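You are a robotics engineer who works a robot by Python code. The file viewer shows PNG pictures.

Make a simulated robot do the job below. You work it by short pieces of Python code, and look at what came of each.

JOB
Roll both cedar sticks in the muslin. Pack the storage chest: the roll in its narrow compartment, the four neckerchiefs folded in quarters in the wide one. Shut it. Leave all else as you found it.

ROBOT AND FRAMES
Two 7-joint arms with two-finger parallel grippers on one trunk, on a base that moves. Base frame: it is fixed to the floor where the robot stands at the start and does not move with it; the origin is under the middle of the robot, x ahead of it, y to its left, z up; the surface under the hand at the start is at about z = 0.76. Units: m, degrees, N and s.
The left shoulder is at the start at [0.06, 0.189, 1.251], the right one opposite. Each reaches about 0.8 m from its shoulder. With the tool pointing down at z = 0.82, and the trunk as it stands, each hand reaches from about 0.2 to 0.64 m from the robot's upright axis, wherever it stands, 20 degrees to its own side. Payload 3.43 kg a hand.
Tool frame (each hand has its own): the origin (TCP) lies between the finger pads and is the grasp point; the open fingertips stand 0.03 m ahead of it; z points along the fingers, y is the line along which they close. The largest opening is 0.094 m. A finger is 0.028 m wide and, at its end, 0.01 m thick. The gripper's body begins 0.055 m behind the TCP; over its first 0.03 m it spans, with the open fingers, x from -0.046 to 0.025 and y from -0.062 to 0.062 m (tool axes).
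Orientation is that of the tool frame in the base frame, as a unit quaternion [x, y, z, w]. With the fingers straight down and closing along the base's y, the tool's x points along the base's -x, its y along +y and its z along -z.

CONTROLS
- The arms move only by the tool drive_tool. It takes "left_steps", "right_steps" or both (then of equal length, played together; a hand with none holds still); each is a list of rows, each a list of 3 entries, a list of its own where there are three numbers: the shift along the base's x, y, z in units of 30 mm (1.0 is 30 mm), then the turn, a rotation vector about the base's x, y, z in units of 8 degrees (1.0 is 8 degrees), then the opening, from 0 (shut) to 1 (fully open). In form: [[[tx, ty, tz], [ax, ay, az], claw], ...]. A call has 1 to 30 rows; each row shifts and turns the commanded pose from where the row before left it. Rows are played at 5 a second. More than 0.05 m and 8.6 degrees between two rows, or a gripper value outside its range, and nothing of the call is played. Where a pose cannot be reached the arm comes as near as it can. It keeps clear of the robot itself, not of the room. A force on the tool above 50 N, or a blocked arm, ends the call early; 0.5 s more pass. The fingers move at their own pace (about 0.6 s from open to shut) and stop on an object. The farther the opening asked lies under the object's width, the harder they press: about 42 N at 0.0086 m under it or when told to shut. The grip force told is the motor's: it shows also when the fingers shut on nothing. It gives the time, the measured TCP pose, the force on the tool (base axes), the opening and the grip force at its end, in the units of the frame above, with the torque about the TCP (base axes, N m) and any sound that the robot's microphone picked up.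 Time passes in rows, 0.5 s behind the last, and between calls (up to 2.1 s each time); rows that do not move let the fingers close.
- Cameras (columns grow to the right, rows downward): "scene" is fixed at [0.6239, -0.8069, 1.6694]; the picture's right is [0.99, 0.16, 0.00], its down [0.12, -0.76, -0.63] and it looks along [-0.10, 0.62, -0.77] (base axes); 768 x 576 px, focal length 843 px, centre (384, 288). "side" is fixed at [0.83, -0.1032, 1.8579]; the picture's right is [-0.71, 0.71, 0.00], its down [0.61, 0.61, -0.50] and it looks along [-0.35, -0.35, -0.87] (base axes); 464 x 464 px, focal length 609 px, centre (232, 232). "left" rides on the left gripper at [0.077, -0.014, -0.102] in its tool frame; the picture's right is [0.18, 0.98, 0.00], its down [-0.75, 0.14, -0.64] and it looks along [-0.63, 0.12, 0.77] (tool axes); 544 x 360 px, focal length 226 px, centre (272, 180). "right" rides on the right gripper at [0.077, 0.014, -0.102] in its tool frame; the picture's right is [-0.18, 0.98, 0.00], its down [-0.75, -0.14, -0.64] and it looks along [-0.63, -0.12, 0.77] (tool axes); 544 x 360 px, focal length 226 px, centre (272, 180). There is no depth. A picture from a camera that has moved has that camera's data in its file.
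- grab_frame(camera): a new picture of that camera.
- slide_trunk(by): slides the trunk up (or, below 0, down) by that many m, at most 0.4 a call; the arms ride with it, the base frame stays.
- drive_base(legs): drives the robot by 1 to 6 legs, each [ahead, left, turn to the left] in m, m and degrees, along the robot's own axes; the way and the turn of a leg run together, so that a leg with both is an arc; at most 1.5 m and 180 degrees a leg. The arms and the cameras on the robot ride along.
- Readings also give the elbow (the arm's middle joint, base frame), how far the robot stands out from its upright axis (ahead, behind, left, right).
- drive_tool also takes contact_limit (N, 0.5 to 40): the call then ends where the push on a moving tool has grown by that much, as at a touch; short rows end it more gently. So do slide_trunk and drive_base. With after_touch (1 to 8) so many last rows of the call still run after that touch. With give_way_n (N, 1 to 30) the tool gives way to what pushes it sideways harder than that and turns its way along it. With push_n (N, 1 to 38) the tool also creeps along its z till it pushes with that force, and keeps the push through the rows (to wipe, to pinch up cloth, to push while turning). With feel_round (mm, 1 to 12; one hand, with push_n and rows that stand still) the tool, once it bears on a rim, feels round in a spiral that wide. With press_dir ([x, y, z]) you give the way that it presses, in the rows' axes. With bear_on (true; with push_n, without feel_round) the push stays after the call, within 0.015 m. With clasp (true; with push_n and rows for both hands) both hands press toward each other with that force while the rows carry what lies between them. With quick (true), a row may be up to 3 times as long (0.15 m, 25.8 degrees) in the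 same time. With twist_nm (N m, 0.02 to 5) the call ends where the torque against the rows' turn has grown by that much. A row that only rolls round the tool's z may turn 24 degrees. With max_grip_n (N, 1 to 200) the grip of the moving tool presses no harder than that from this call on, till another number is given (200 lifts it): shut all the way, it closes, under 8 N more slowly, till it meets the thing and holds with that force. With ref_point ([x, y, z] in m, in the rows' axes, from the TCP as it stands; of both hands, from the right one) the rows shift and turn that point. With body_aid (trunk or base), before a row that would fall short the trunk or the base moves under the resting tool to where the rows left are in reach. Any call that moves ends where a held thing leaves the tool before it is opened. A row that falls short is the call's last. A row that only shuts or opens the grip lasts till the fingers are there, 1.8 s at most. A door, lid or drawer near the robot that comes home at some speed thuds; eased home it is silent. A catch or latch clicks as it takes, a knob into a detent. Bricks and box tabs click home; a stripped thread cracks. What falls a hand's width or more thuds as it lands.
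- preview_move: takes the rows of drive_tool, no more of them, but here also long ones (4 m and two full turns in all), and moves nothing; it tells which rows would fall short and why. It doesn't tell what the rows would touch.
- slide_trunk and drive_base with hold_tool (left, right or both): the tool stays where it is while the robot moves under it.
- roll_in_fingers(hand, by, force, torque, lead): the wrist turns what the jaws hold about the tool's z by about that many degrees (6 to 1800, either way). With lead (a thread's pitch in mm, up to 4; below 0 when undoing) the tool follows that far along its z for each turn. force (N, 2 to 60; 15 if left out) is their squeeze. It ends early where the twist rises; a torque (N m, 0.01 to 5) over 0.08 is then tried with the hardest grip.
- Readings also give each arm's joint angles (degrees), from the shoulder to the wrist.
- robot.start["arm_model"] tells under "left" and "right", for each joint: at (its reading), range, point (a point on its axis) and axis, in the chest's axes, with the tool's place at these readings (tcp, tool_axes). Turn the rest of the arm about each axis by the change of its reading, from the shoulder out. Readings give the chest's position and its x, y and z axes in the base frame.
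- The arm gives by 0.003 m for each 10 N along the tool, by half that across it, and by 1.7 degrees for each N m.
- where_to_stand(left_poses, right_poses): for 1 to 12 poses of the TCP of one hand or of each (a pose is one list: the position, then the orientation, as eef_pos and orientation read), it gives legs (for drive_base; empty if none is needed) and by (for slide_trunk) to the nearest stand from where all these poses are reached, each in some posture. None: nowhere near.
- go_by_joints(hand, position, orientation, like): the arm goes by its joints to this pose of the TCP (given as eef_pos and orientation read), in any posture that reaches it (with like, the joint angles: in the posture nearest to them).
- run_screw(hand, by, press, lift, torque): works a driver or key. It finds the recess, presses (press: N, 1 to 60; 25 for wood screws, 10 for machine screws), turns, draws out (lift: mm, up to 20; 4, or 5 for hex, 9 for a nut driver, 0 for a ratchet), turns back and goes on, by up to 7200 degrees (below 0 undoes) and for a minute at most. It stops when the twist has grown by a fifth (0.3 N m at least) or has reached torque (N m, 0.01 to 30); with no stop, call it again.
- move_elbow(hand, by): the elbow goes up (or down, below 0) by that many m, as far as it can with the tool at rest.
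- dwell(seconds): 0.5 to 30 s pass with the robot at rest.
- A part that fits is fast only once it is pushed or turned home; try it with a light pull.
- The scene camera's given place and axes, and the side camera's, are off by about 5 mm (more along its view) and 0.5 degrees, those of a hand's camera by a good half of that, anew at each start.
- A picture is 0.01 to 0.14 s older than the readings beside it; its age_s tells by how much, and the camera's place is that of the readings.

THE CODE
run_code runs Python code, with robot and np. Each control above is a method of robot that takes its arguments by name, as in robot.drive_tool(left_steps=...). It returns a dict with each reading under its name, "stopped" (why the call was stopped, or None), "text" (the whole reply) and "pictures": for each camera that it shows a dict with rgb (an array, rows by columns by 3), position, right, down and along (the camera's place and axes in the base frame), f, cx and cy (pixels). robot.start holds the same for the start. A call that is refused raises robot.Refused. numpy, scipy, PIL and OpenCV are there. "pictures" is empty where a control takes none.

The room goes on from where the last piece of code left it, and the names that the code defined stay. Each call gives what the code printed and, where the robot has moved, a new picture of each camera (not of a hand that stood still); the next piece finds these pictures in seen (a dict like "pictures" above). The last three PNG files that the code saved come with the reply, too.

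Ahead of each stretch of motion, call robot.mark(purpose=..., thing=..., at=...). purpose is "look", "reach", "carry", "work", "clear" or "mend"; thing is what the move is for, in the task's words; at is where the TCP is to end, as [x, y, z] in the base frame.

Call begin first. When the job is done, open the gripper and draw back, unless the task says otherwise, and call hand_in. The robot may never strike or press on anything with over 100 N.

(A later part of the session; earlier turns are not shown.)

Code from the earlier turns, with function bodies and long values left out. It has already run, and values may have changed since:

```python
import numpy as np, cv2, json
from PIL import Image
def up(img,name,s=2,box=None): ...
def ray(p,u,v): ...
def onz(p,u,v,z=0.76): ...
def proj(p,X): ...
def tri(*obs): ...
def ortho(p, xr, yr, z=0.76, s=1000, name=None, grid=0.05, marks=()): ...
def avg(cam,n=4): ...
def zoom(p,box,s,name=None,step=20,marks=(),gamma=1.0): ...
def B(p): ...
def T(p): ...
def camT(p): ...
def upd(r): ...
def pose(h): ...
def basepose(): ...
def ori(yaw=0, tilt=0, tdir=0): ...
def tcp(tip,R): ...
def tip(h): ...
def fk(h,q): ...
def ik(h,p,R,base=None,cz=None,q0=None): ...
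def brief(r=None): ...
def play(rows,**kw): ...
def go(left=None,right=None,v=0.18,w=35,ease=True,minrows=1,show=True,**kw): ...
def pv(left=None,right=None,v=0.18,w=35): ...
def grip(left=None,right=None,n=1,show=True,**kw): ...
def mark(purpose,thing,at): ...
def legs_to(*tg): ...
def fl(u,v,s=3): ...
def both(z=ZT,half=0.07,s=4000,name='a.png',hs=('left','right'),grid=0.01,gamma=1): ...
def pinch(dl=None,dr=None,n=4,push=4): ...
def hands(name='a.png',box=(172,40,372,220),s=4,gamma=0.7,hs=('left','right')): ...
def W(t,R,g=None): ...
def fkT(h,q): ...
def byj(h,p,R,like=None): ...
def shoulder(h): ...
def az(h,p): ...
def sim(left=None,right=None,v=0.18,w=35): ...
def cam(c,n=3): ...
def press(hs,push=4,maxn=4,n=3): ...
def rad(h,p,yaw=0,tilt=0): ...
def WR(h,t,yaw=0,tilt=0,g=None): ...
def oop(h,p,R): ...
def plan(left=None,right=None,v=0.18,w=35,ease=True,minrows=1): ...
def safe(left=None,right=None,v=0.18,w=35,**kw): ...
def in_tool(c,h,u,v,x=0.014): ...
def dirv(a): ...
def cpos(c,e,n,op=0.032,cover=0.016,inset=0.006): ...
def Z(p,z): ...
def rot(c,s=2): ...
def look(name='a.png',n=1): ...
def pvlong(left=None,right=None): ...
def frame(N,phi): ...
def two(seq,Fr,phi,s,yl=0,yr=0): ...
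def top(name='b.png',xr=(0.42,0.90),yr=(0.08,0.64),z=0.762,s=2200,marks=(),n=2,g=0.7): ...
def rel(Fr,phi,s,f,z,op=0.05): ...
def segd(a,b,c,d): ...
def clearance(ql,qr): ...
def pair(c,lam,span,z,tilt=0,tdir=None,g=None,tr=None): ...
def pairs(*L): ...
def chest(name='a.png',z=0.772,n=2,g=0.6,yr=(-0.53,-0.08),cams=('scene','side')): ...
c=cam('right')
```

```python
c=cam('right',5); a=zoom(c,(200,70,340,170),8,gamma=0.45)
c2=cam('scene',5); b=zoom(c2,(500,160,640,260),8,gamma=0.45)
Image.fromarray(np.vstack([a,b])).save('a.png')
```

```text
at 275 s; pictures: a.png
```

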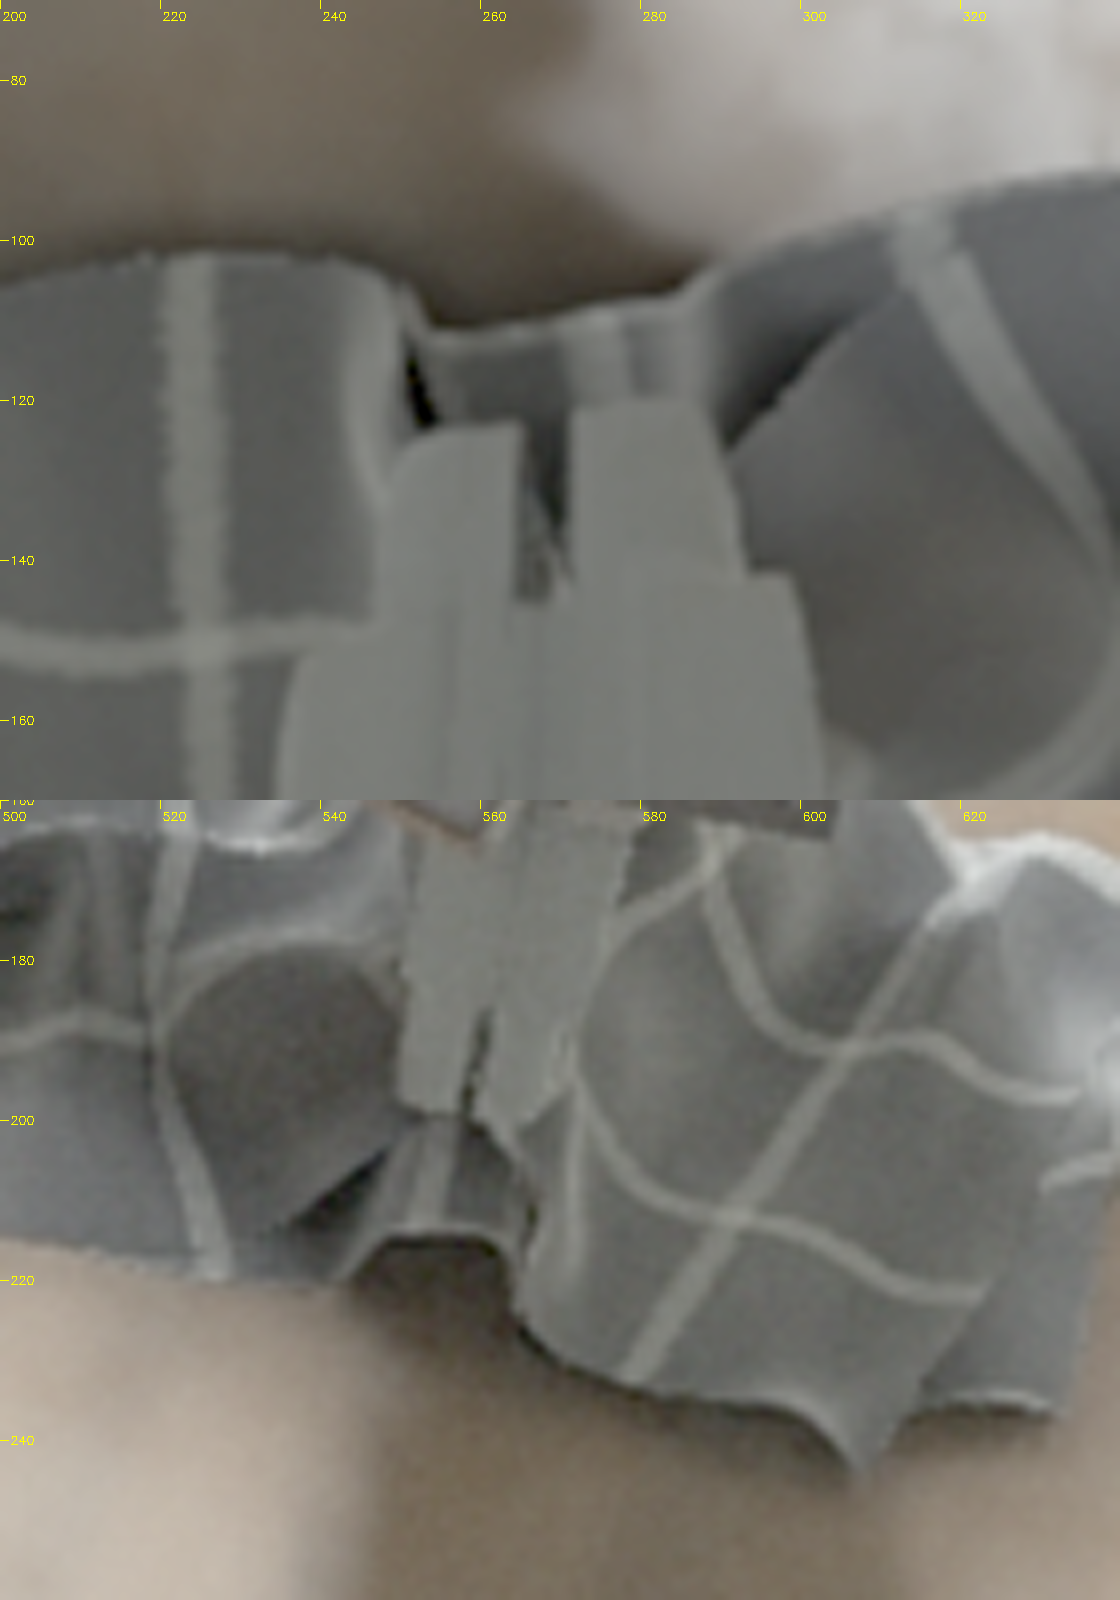

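```python
X=tri((c,274,109),(c2,553,213)); print(X, tri((c,252,112),(c2,562,214)), tri((c,287,107),(c2,547,214)))
print(onz(c,274,109,0.78),onz(c2,553,213,0.78),onz(c2,541,220,0.762),onz(c2,567,226,0.762))
```

```text
(array([0.7006, 0.2154, 0.7918]), [0.0016, 0.0016]) (array([0.7153, 0.212 , 0.799 ]), [0.0034, 0.0034]) (array([0.6913, 0.2186, 0.7833]), [0.0005, 0.0005])
[0.7025 0.2205 0.78  ] [0.6982 0.2269 0.78  ] [0.6834 0.2247 0.762 ] [0.7223 0.2261 0.762 ]
at 275 s; pictures: none, as the robot has not moved
```

```python
mark('mend','plaid neckerchief',[0.702,0.228,0.80])
go(None,[WR('right',[0.703,0.228,0.800],93,0,0.0)],v=0.06,show=False)
grip(right=0.046,show=False)
go(None,[WR('right',[0.702,0.228,0.773],92,0,0.046)],v=0.05)
c=cam('right',3); a=zoom(c,(200,70,340,170),7,gamma=0.45)
c2=cam('scene',3); b=zoom(c2,(490,160,630,260),7,gamma=0.45)
Image.fromarray(np.vstack([a,b])).save('a.png')
```

```text
l tip [0.6937 0.3567 0.8295] z [-0. -0. -1.] y [ 0.99  0.11 -0.  ] w 0.0019 g 42.3 F [ 0.  -0.2 -0.2] q [-18, 58, 28, 79, 1, 15, -67]
  r tip [0.7026 0.228  0.7732] z [ 0.01  0.01 -1.  ] y [-1.   -0.03 -0.01] w 0.0458 g 0.0 F [-0.3  0.3  0.7] q [-18, 87, -11, 93, 1, 11, -75]
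  t 277.8 base [ 0.252  0.291 -0.1  ] cz 1.2539 stopped: None
  >> right joints allow a turn about the tool's z of: [250.0, -100.0]
at 278 s; pictures: scene, right, side, a.png
```

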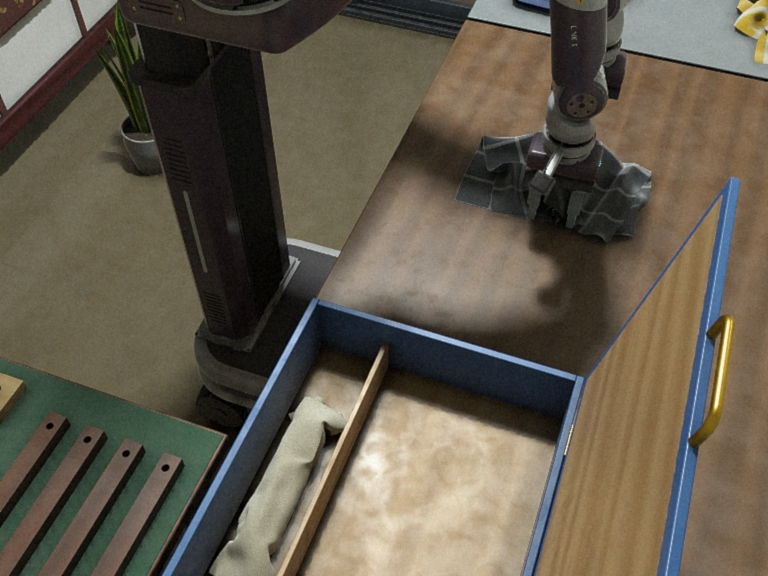

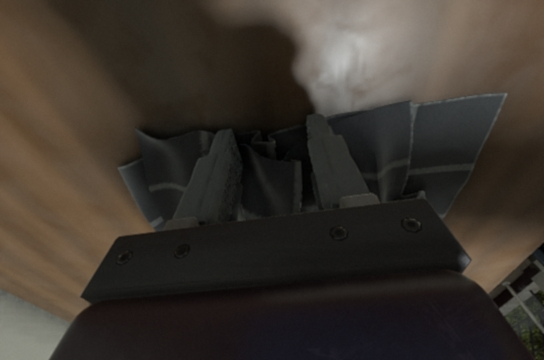

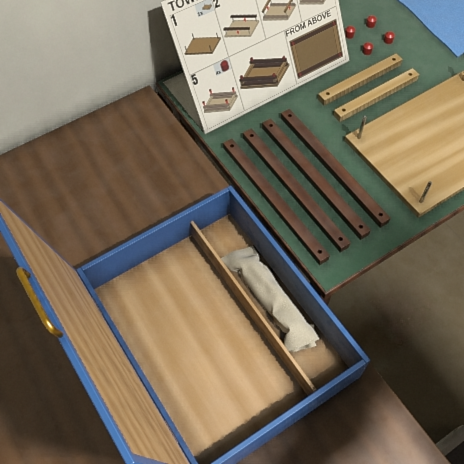

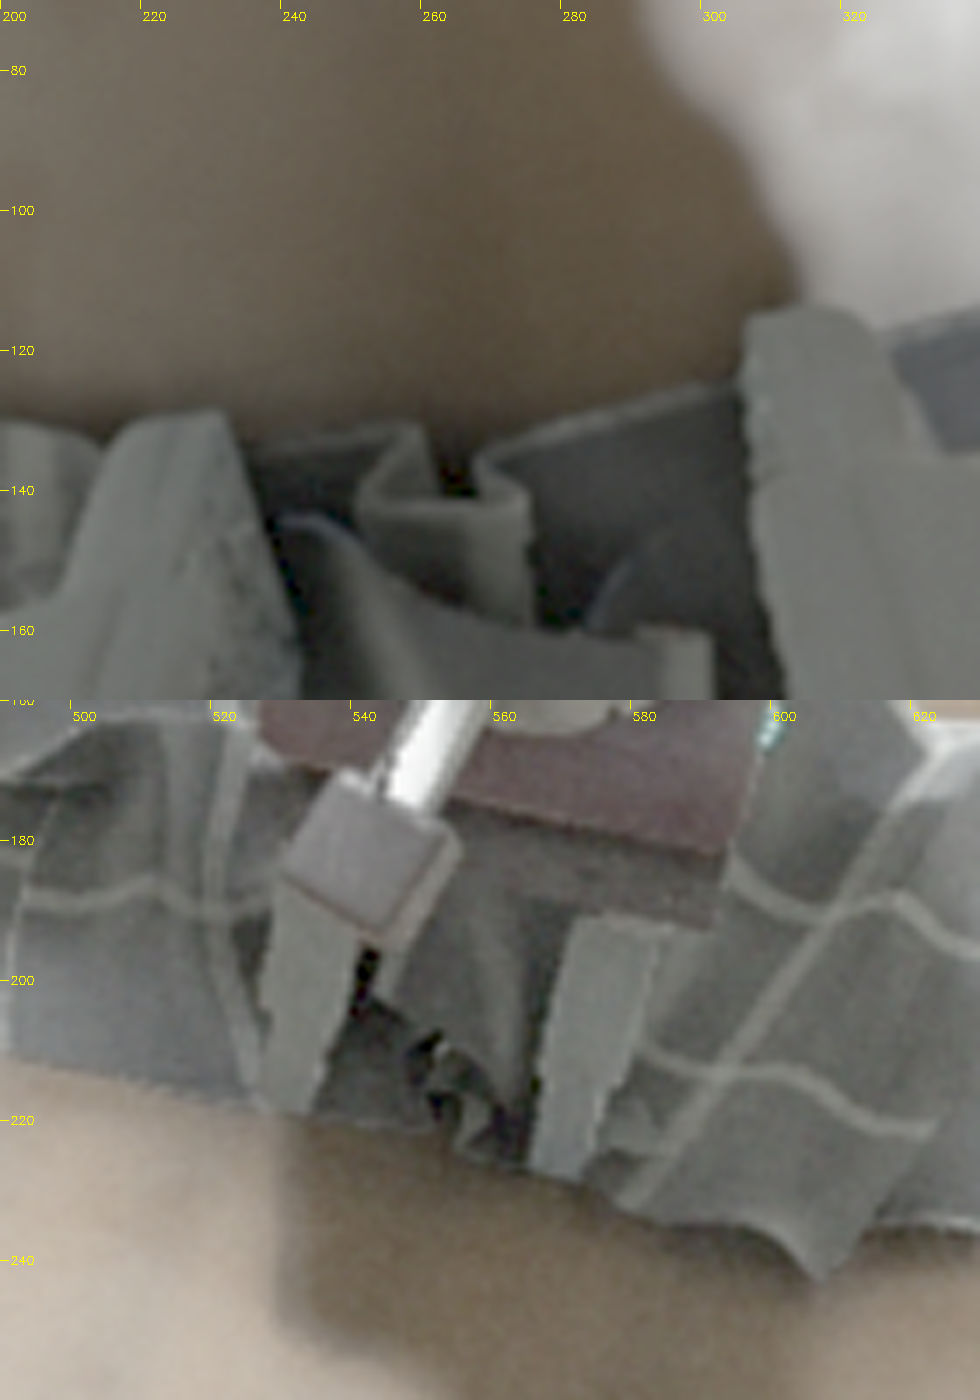

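```python
both(z=0.761,half=0.06,s=7000,gamma=0.45,hs=('right',))
print(onz(c,263,133,0.761),onz(c,300,125,0.761),onz(c,236,133,0.761),onz(c,263,142,0.775),tri((c,298,160),(c2,545,200)))
```

```text
[0.7071 0.2281 0.761 ] [0.681  0.2258 0.761 ] [0.7259 0.2253 0.761 ] [0.7064 0.2271 0.775 ] (array([0.6847, 0.2211, 0.8075]), [0.0012, 0.0012])
at 278 s; pictures: a.png
```

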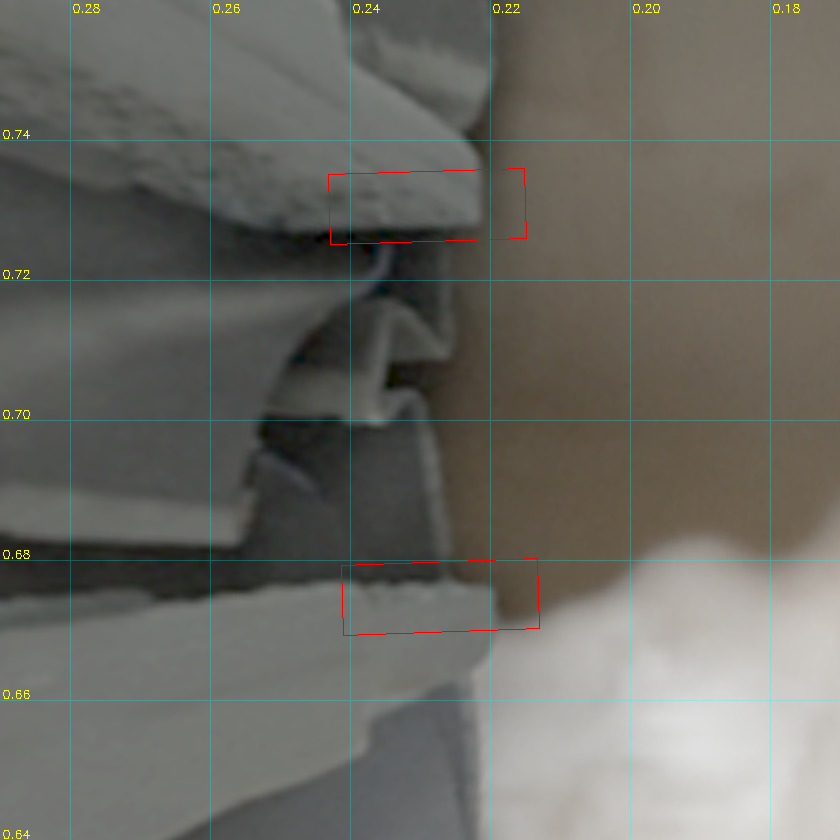

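```python
go(None,[WR('right',[0.705,0.232,0.7655],92,0,0.044)],v=0.04,show=False)
grip(right=0.0,n=2)
mark('work','plaid neckerchief',[0.70,0.29,0.90])
go([WR('left',[0.696,0.358,0.87],-86,0)],[WR('right',[0.705,0.222,0.873],93,0)],v=0.09)
hands('a.png',box=(72,20,472,260),s=2,gamma=0.5)
c2=cam('scene',3); b=zoom(c2,(450,100,680,260),5,gamma=0.5,name='b.png')
```

```text
l tip [0.6937 0.3568 0.8295] z [-0. -0. -1.] y [ 0.99  0.11 -0.  ] w 0.0019 g 42.1 F [-0.2 -0.2 -0.2] q [-18, 58, 28, 79, 1, 15, -67]
  r tip [0.7045 0.2325 0.766 ] z [-0.01  0.   -1.  ] y [-1.   -0.03  0.01] w 0.0069 g 36.4 F [0.  0.3 2. ] q [-18, 89, -11, 90, 1, 13, -74]
  t 280.8 base [ 0.252  0.291 -0.1  ] cz 1.2538 stopped: None
  >> right joints allow a turn about the tool's z of: [250.0, -100.0]
  l tip [0.6959 0.3582 0.8705] z [-0.01  0.   -1.  ] y [ 1.    0.07 -0.01] w 0.0019 g 41.9 F [ 0.2 -1.3  0.1] q [-18, 51, 28, 83, 0, 18, -68]
  r tip [0.7047 0.2226 0.8723] z [ 0.01  0.   -1.  ] y [-1.   -0.05 -0.01] w 0.0069 g 36.0 F [ 0.1  1.5 -0.6] q [-17, 70, -10, 105, 0, 15, -76]
  t 282.6 base [ 0.252  0.291 -0.1  ] cz 1.2538 stopped: None
  >> left joints allow a turn about the tool's z of: [100.0, -240.0] | right joints allow a turn about the tool's z of: [250.0, -90.0]
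at 283 s; pictures: scene, right, left, side, a.png, b.png
```

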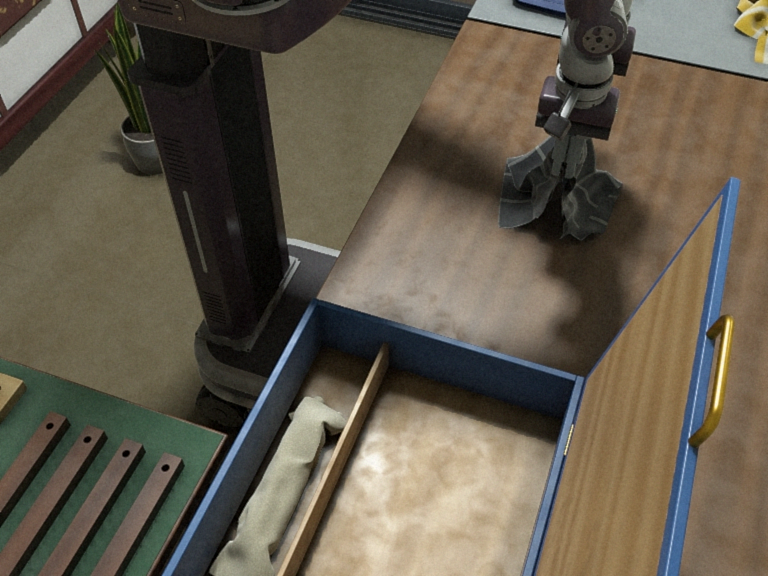

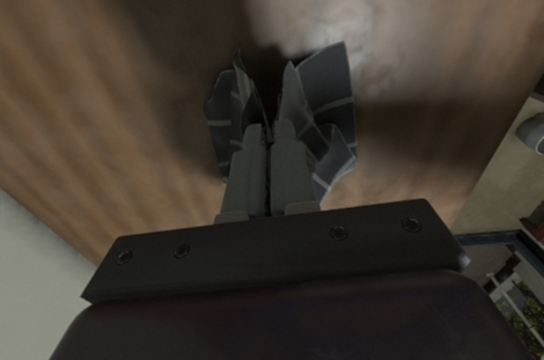

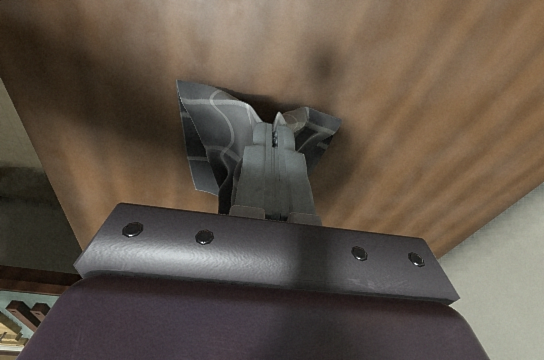

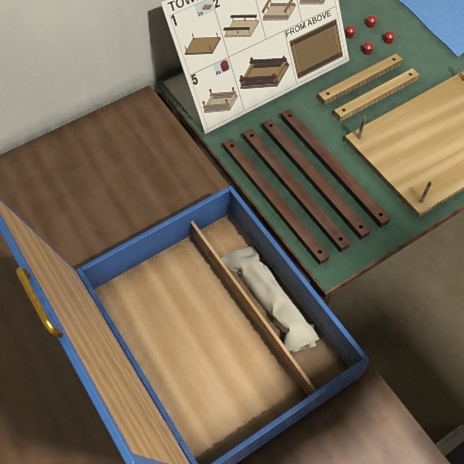

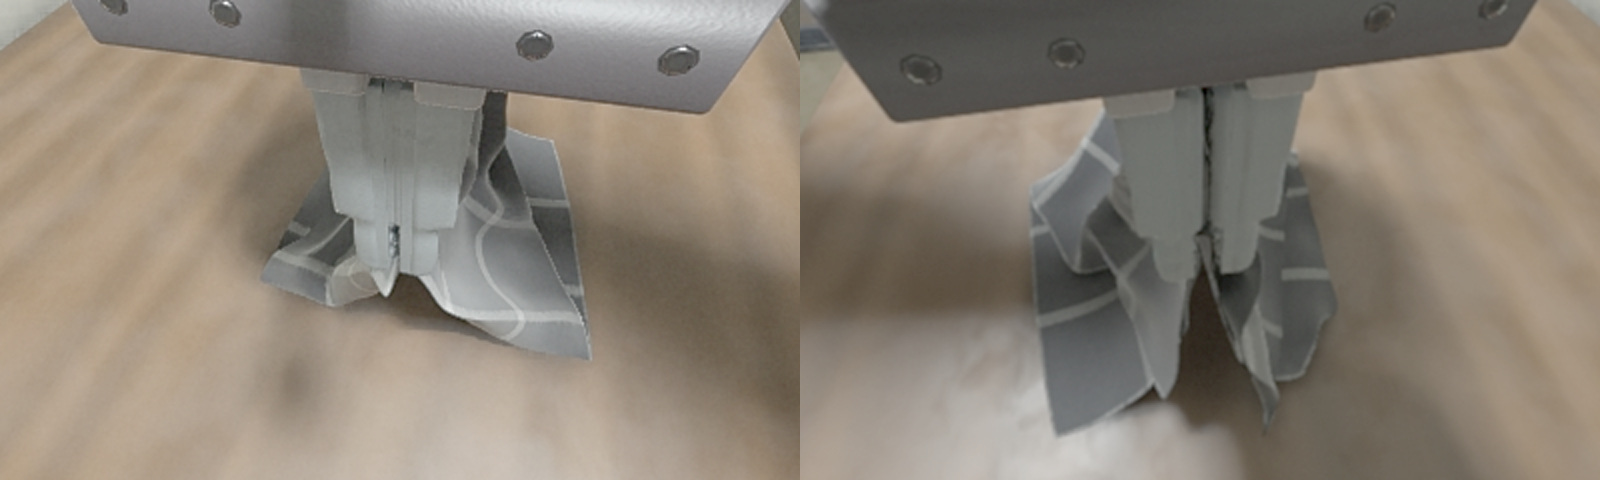

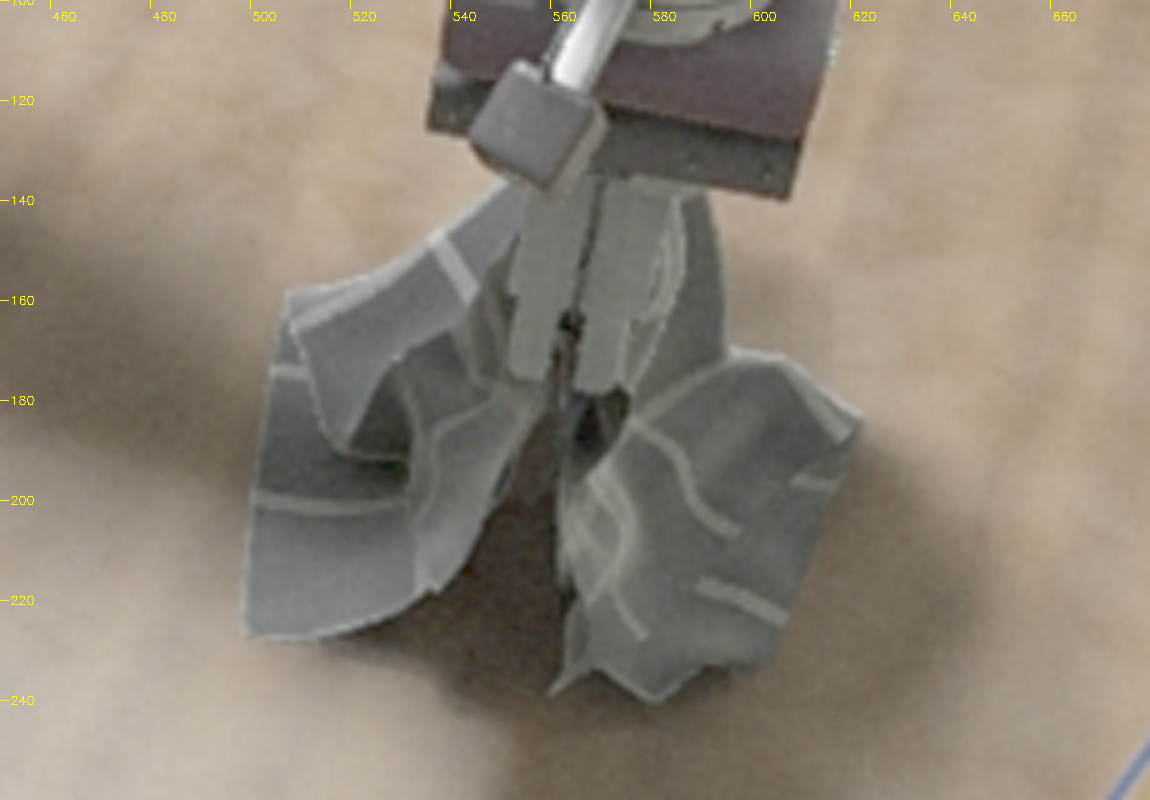

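```python
mark('carry','plaid neckerchief',[0.64,0.29,1.06])
wl,wr=pairs(((0.69,0.29),93,0.133,0.96,0),((0.65,0.29),93,0.133,1.03,0))
safe(wl,wr,v=0.14)
hands('a.png',box=(72,0,472,260),s=2,gamma=0.5)
c2=cam('scene',3); b=zoom(c2,(430,20,680,240),4.5,gamma=0.5,name='b.png')
```

```text
l tip [0.6474 0.3564 1.0298] z [ 0.01 -0.   -1.  ] y [1.   0.05 0.01] w 0.0019 g 41.7 F [0. 0. 0.] q [-20, 21, 26, 105, 0, 28, -67]
  r tip [0.6537 0.223  1.0299] z [ 0. -0. -1.] y [-1.   -0.05 -0.  ] w 0.0069 g 35.5 F [0.1 0.3 0. ] q [-20, 41, -12, 124, -1, 26, -72]
  t 285.0 base [ 0.252  0.291 -0.1  ] cz 1.2538 stopped: None
  >> left joints allow a turn about the tool's z of: [100.0, -240.0] | right joints allow a turn about the tool's z of: [240.0, -100.0]
at 286 s; pictures: scene, right, left, side, a.png, b.png
```

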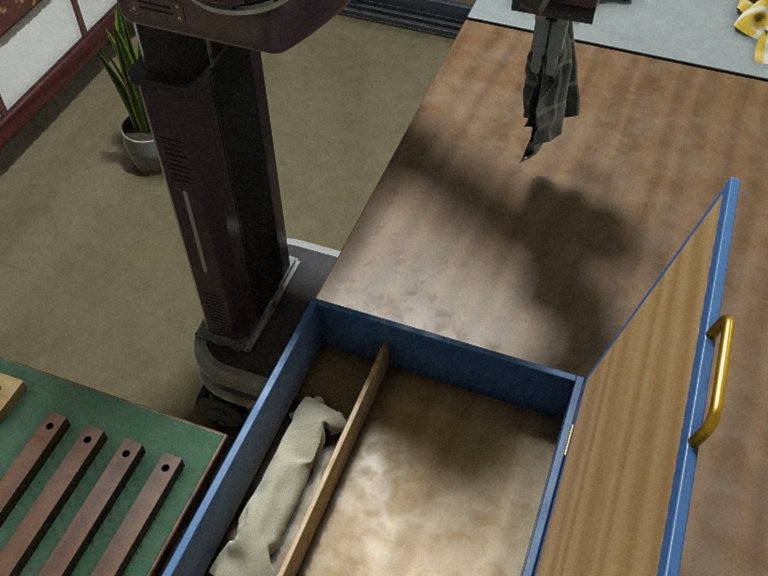

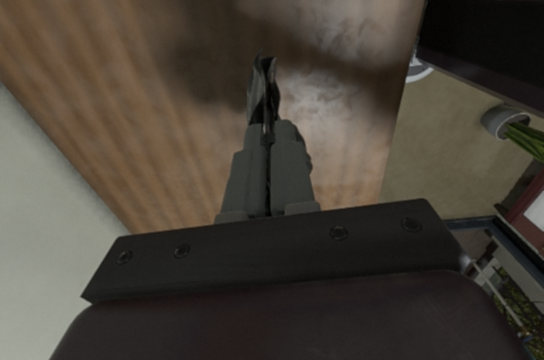

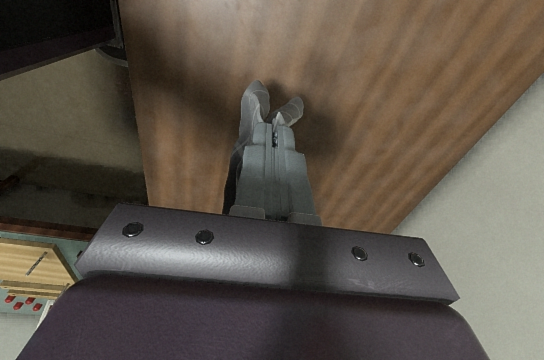

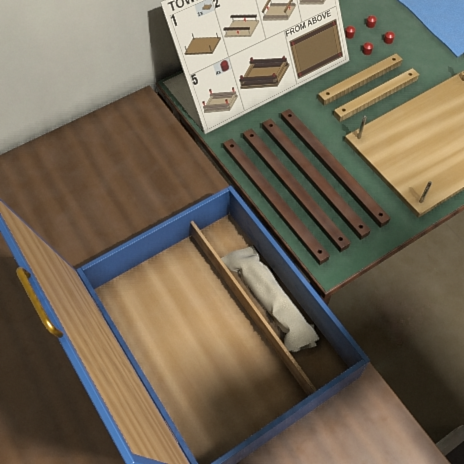

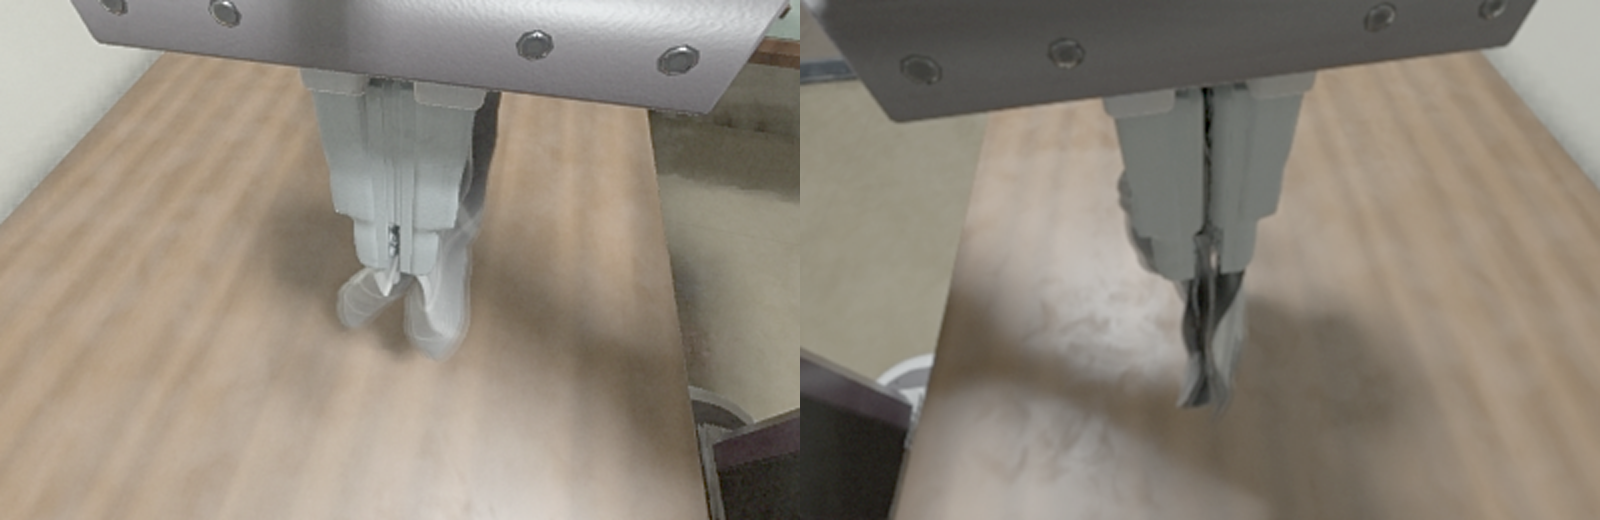

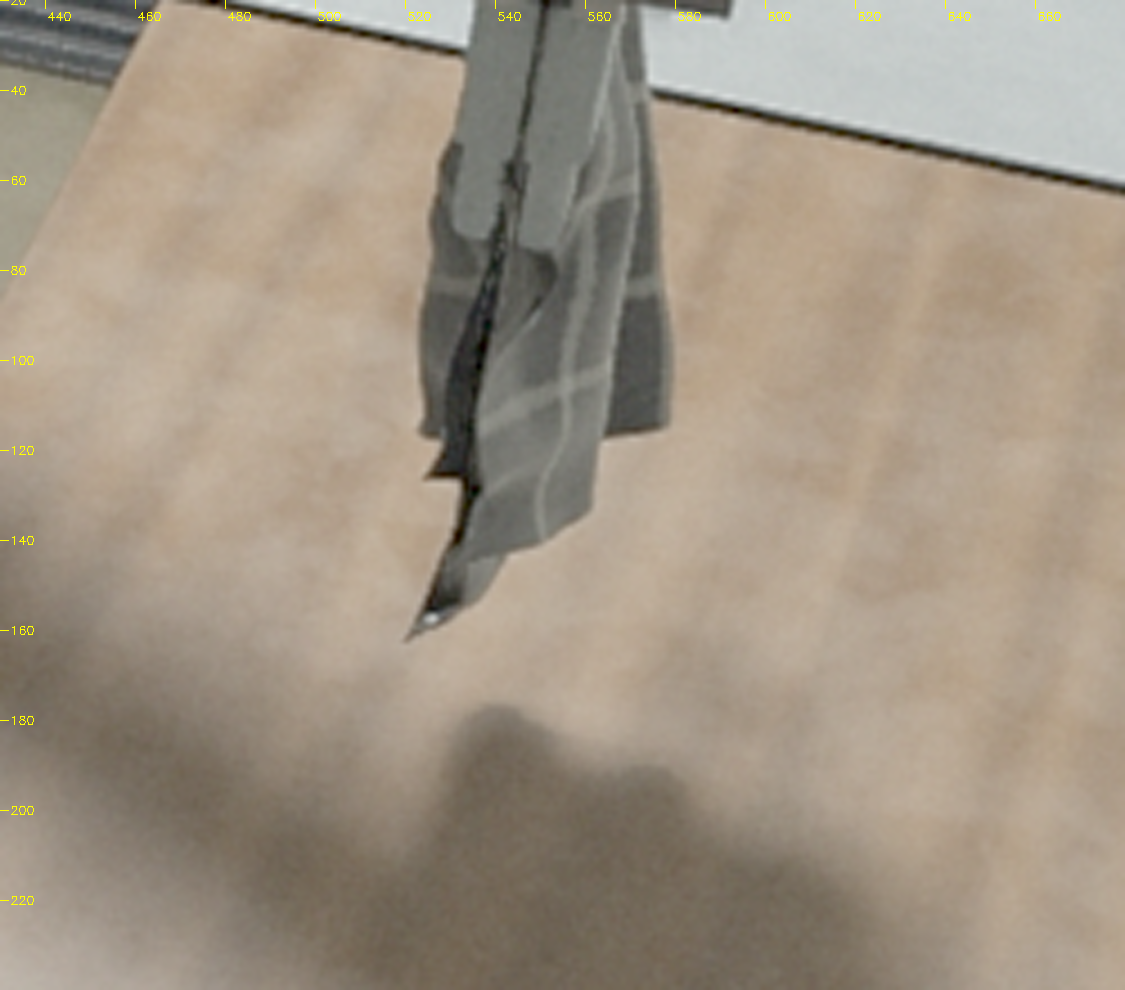

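```python
mark('carry','plaid neckerchief',[0.71,-0.12,1.06])
r=upd(robot.drive_base(legs=legs_to([0.35,0.045,-25]))); brief(r)
vc=-0.402; sp=0.133
def pr(c,lam,z,tl,tr,g=None,span=None):
    s=sp if span is None else span
    c=np.r_[c[:2],z]; return WR('left',c+dirv(lam)*s/2,lam-180,tl,g),WR('right',c-dirv(lam)*s/2,lam,tr,g)
def prs(*L):
    o=[pr(*x) for x in L]; return [a for a,b in o],[b for a,b in o]
wl,wr=prs(((0.62,-0.28),76,1.04,3,0),((0.545,vc),84,1.01,6,0),((0.55,vc),86,0.965,8,0),((0.59,vc),88,0.94,9,0),((0.645,vc),90,0.895,12,2),((0.695,vc),90,0.84,15,5),((0.725,vc),90,0.80,17,8))
pv(wl,wr)
```

```text
l tip [ 0.7366 -0.0611  1.0304] z [ 0.01 -0.01 -1.  ] y [ 0.93 -0.37  0.01] w 0.0019 g 42.0 F [ 0.1 -0.6  0. ] q [-20, 21, 26, 105, 0, 28, -67]
  r tip [ 0.6866 -0.1847  1.0307] z [-0.   -0.01 -1.  ] y [-0.93  0.37 -0.  ] w 0.0069 g 36.0 F [ 0.4 -0.  -0.2] q [-20, 41, -12, 125, -1, 26, -72]
  t 287.9 base [  0.349   0.041 -24.9  ] cz 1.2536 stopped: None
19 rows: every row is in reach
at 288 s; pictures: scene, right, left, side
```

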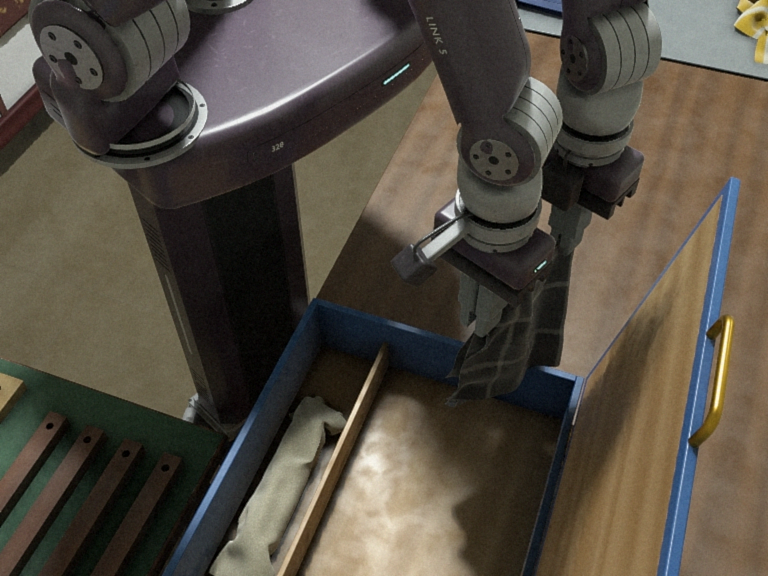

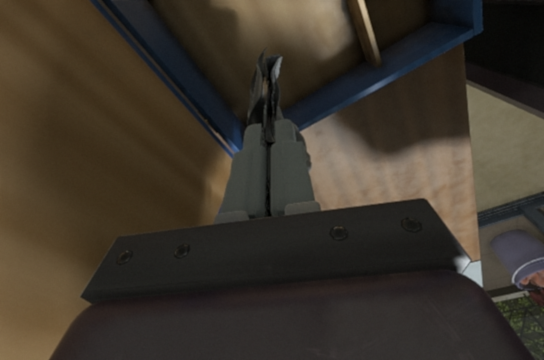

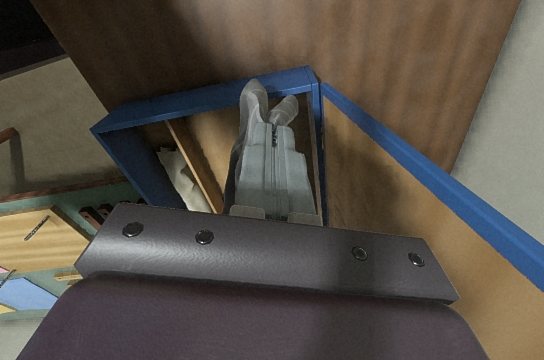

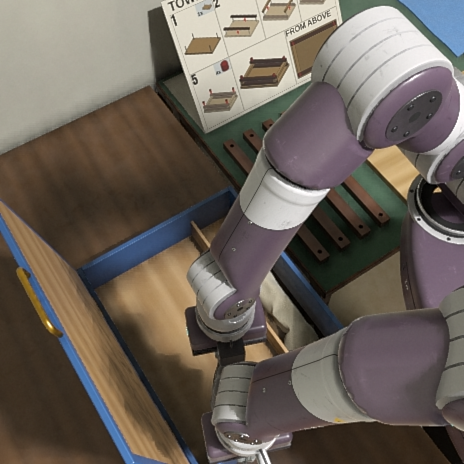

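```python
wl,wr=prs(((0.62,-0.27),76,1.04,3,0),((0.525,vc+0.02),82,1.02,6,0),((0.517,vc),85,0.965,8,0),((0.575,vc),88,0.935,9,0),((0.64,vc),90,0.885,12,2))
sim(wl,wr)
mark('carry','plaid neckerchief',[0.725,vc,0.82])
safe(wl,wr,v=[0.2,0.2,0.12,0.12,0.12],w=35)
hands('a.png',box=(72,0,472,260),s=2,gamma=0.5)
```

```text
left [(0, 30, -57), (0, 32, -44), (0, 35, -32), (0, 38, -20), (0, 39, -13), (0, 32, -10), (0, 29, -14), (0, 25, -17)]
right [(-1, 25, -83), (0, 24, -98), (0, 23, -113), (0, 22, -130), (0, 22, -140), (0, 16, -143), (0, 19, -138), (0, 20, -135)]
  l tip [ 0.6401 -0.3384  0.8844] z [ 0.06 -0.2  -0.98] y [1.   0.01 0.06] w 0.0019 g 42.1 F [ 0.2 -0.2  0.1] q [-49, 65, 17, 59, 0, 26, -17]
  r tip [ 0.6406 -0.4705  0.8846] z [ 0.02 -0.02 -1.  ] y [-1.    0.   -0.02] w 0.0069 g 35.7 F [ 0.1  0.2 -0.1] q [20, 67, -5, 95, 0, 20, -135]
  t 293.0 base [  0.349   0.041 -24.9  ] cz 1.2536 stopped: None
  >> left joints allow a turn about the tool's z of: [150.0, -180.0] | right joints allow a turn about the tool's z of: [310.0, -30.0]
at 293 s; pictures: scene, right, left, side, a.png
```

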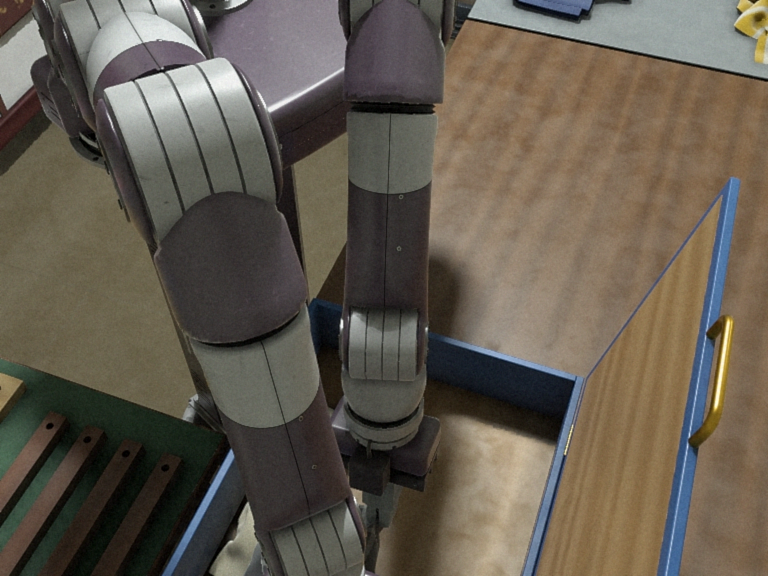

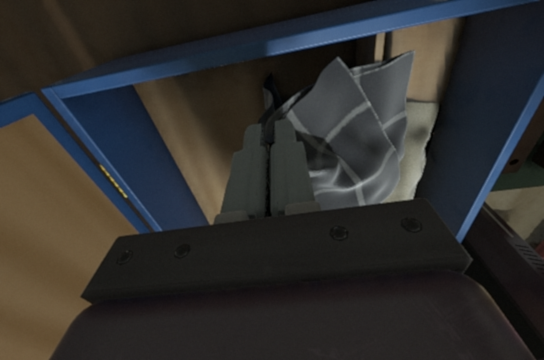

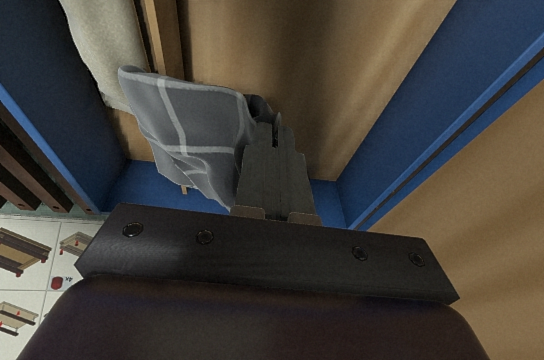

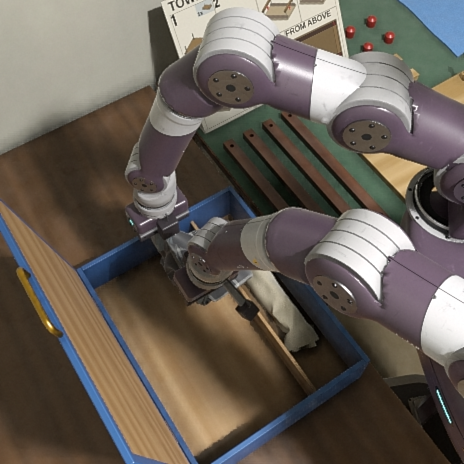

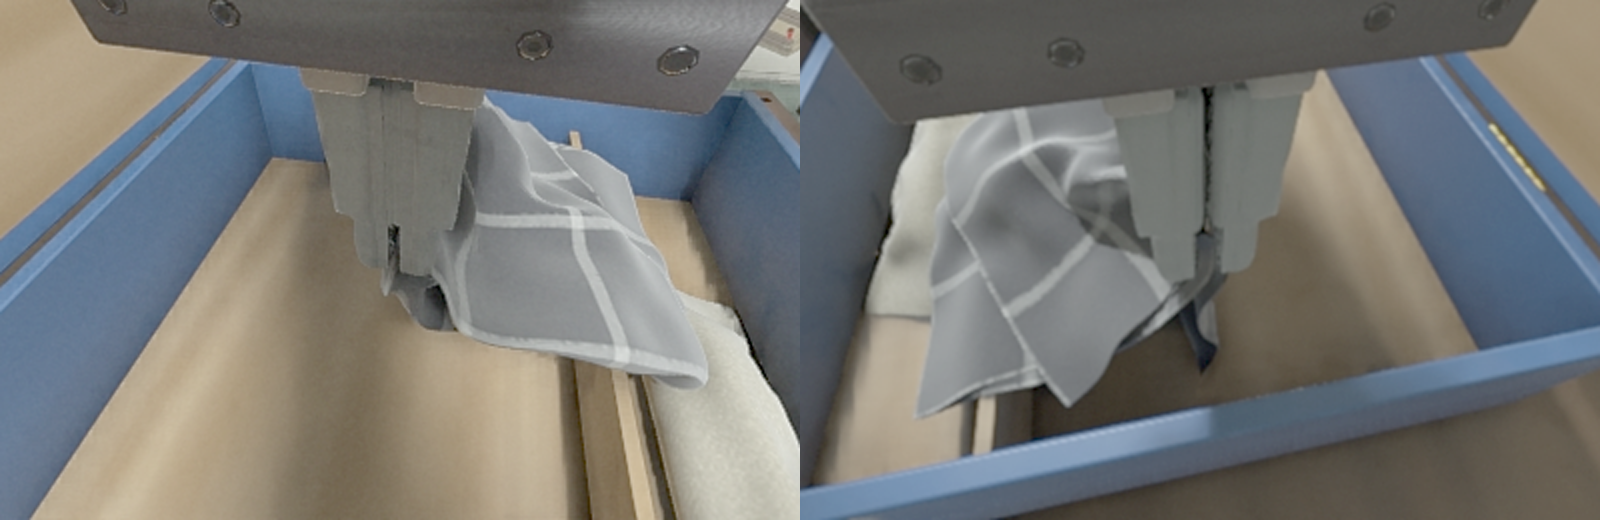

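```python
wl,wr=prs(((0.69,vc),90,0.855,15,6),((0.725,vc),90,0.82,17,10),((0.738,vc),90,0.785,18,12))
safe(wl,wr,v=0.08,w=35)
hands('a.png',box=(72,0,472,260),s=2,gamma=0.5)
```

```text
l tip [ 0.7383 -0.3352  0.7845] z [ 0.14 -0.27 -0.95] y [0.99 0.02 0.14] w 0.0019 g 41.8 F [ 0.3 -0.3  0.2] q [-39, 89, 11, 40, -1, 22, -25]
  r tip [ 0.7381 -0.4685  0.7845] z [ 0.17 -0.12 -0.98] y [-0.99 -0.01 -0.17] w 0.0069 g 36.2 F [-0.4  0.2  1.8] q [12, 88, -5, 71, 1, 14, -128]
  t 295.6 base [  0.349   0.041 -24.9  ] cz 1.2538 stopped: None
  >> left joints allow a turn about the tool's z of: [140.0, -200.0] | right joints allow a turn about the tool's z of: [300.0, -40.0]
at 296 s; pictures: scene, right, left, side, a.png
```

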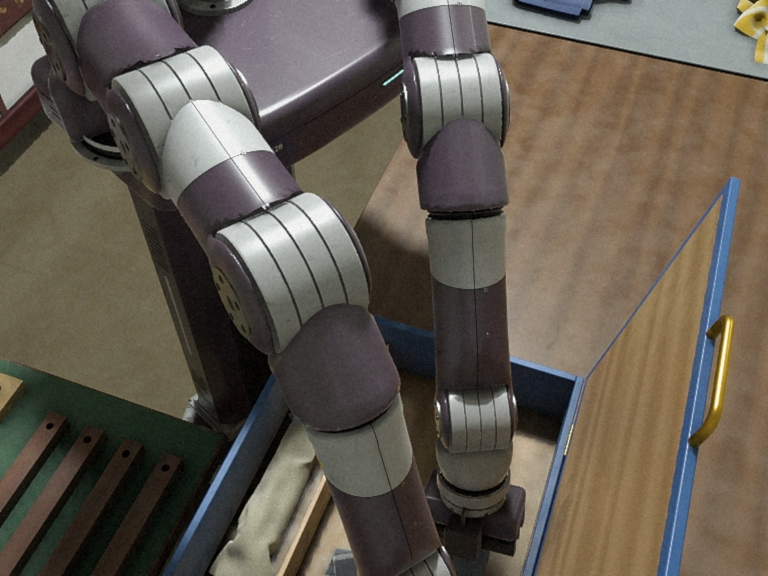

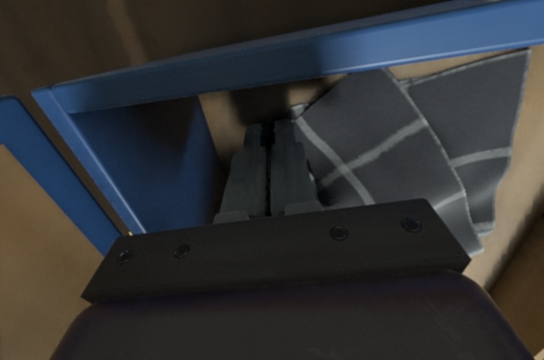

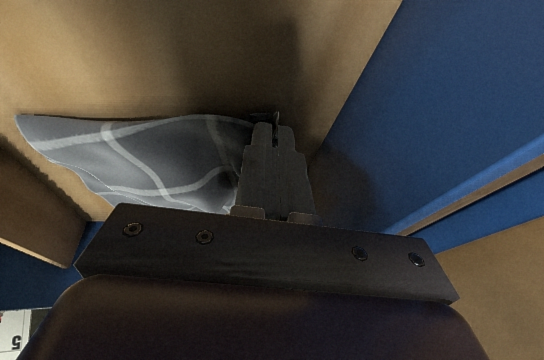

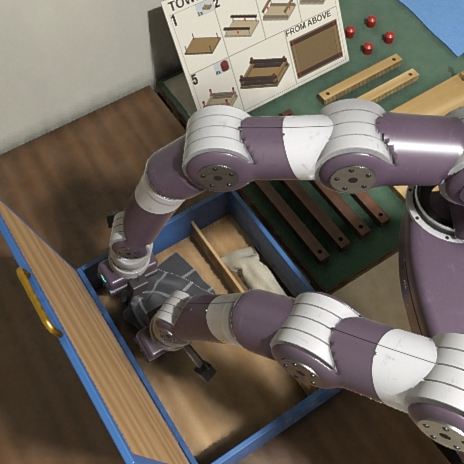

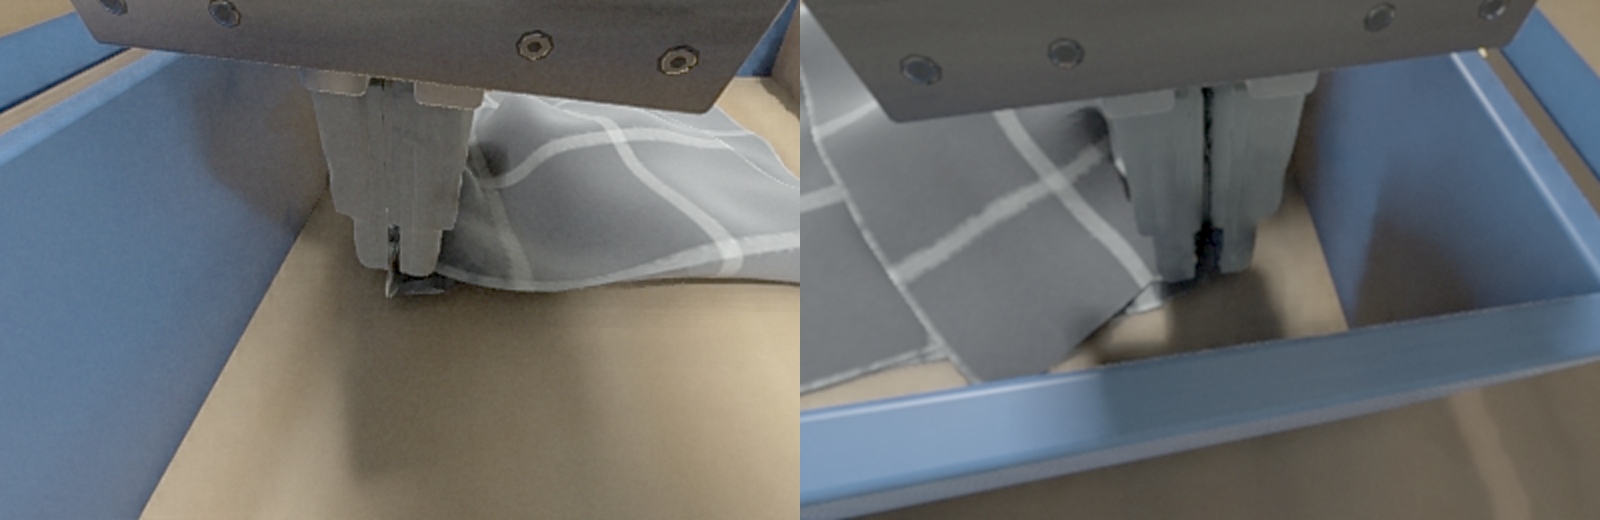

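```python
mark('clear','plaid neckerchief',[0.66,vc,0.95])
wl,wr=prs(((0.745,vc),90,0.790,18,12,0.032),((0.742,vc),90,0.83,17,11,0.034),((0.66,vc+0.02),90,0.93,10,3,0.042,0.19))
safe(wl,wr,v=[0.015,0.08,0.15],w=35)
ims=[]
for k in ('left','right','side'):
    c=cam(k); c['rgb']=(255*(c['rgb']/255.)**0.5).astype(np.uint8); ims.append(ortho(c,(0.53,0.81),(-0.53,-0.27),z=0.775,s=2000))
Image.fromarray(np.hstack(ims)).save('a.png')
```

```text
l tip [ 0.6601 -0.2872  0.9296] z [ 0.06 -0.16 -0.98] y [1.   0.   0.06] w 0.0428 g 0.0 F [ 0.  -0.2  0.2] q [-45, 51, 23, 73, 0, 24, -21]
  r tip [ 0.66   -0.4774  0.9295] z [ 0.04 -0.04 -1.  ] y [-1.   -0.   -0.04] w 0.0422 g 0.2 F [-0.1  0.5  0.1] q [19, 61, -4, 94, 0, 25, -134]
  t 298.7 base [  0.349   0.041 -24.9  ] cz 1.2537 stopped: None
  >> left joints allow a turn about the tool's z of: [150.0, -190.0] | right joints allow a turn about the tool's z of: [300.0, -40.0]
at 299 s; pictures: scene, right, left, side, a.png
```

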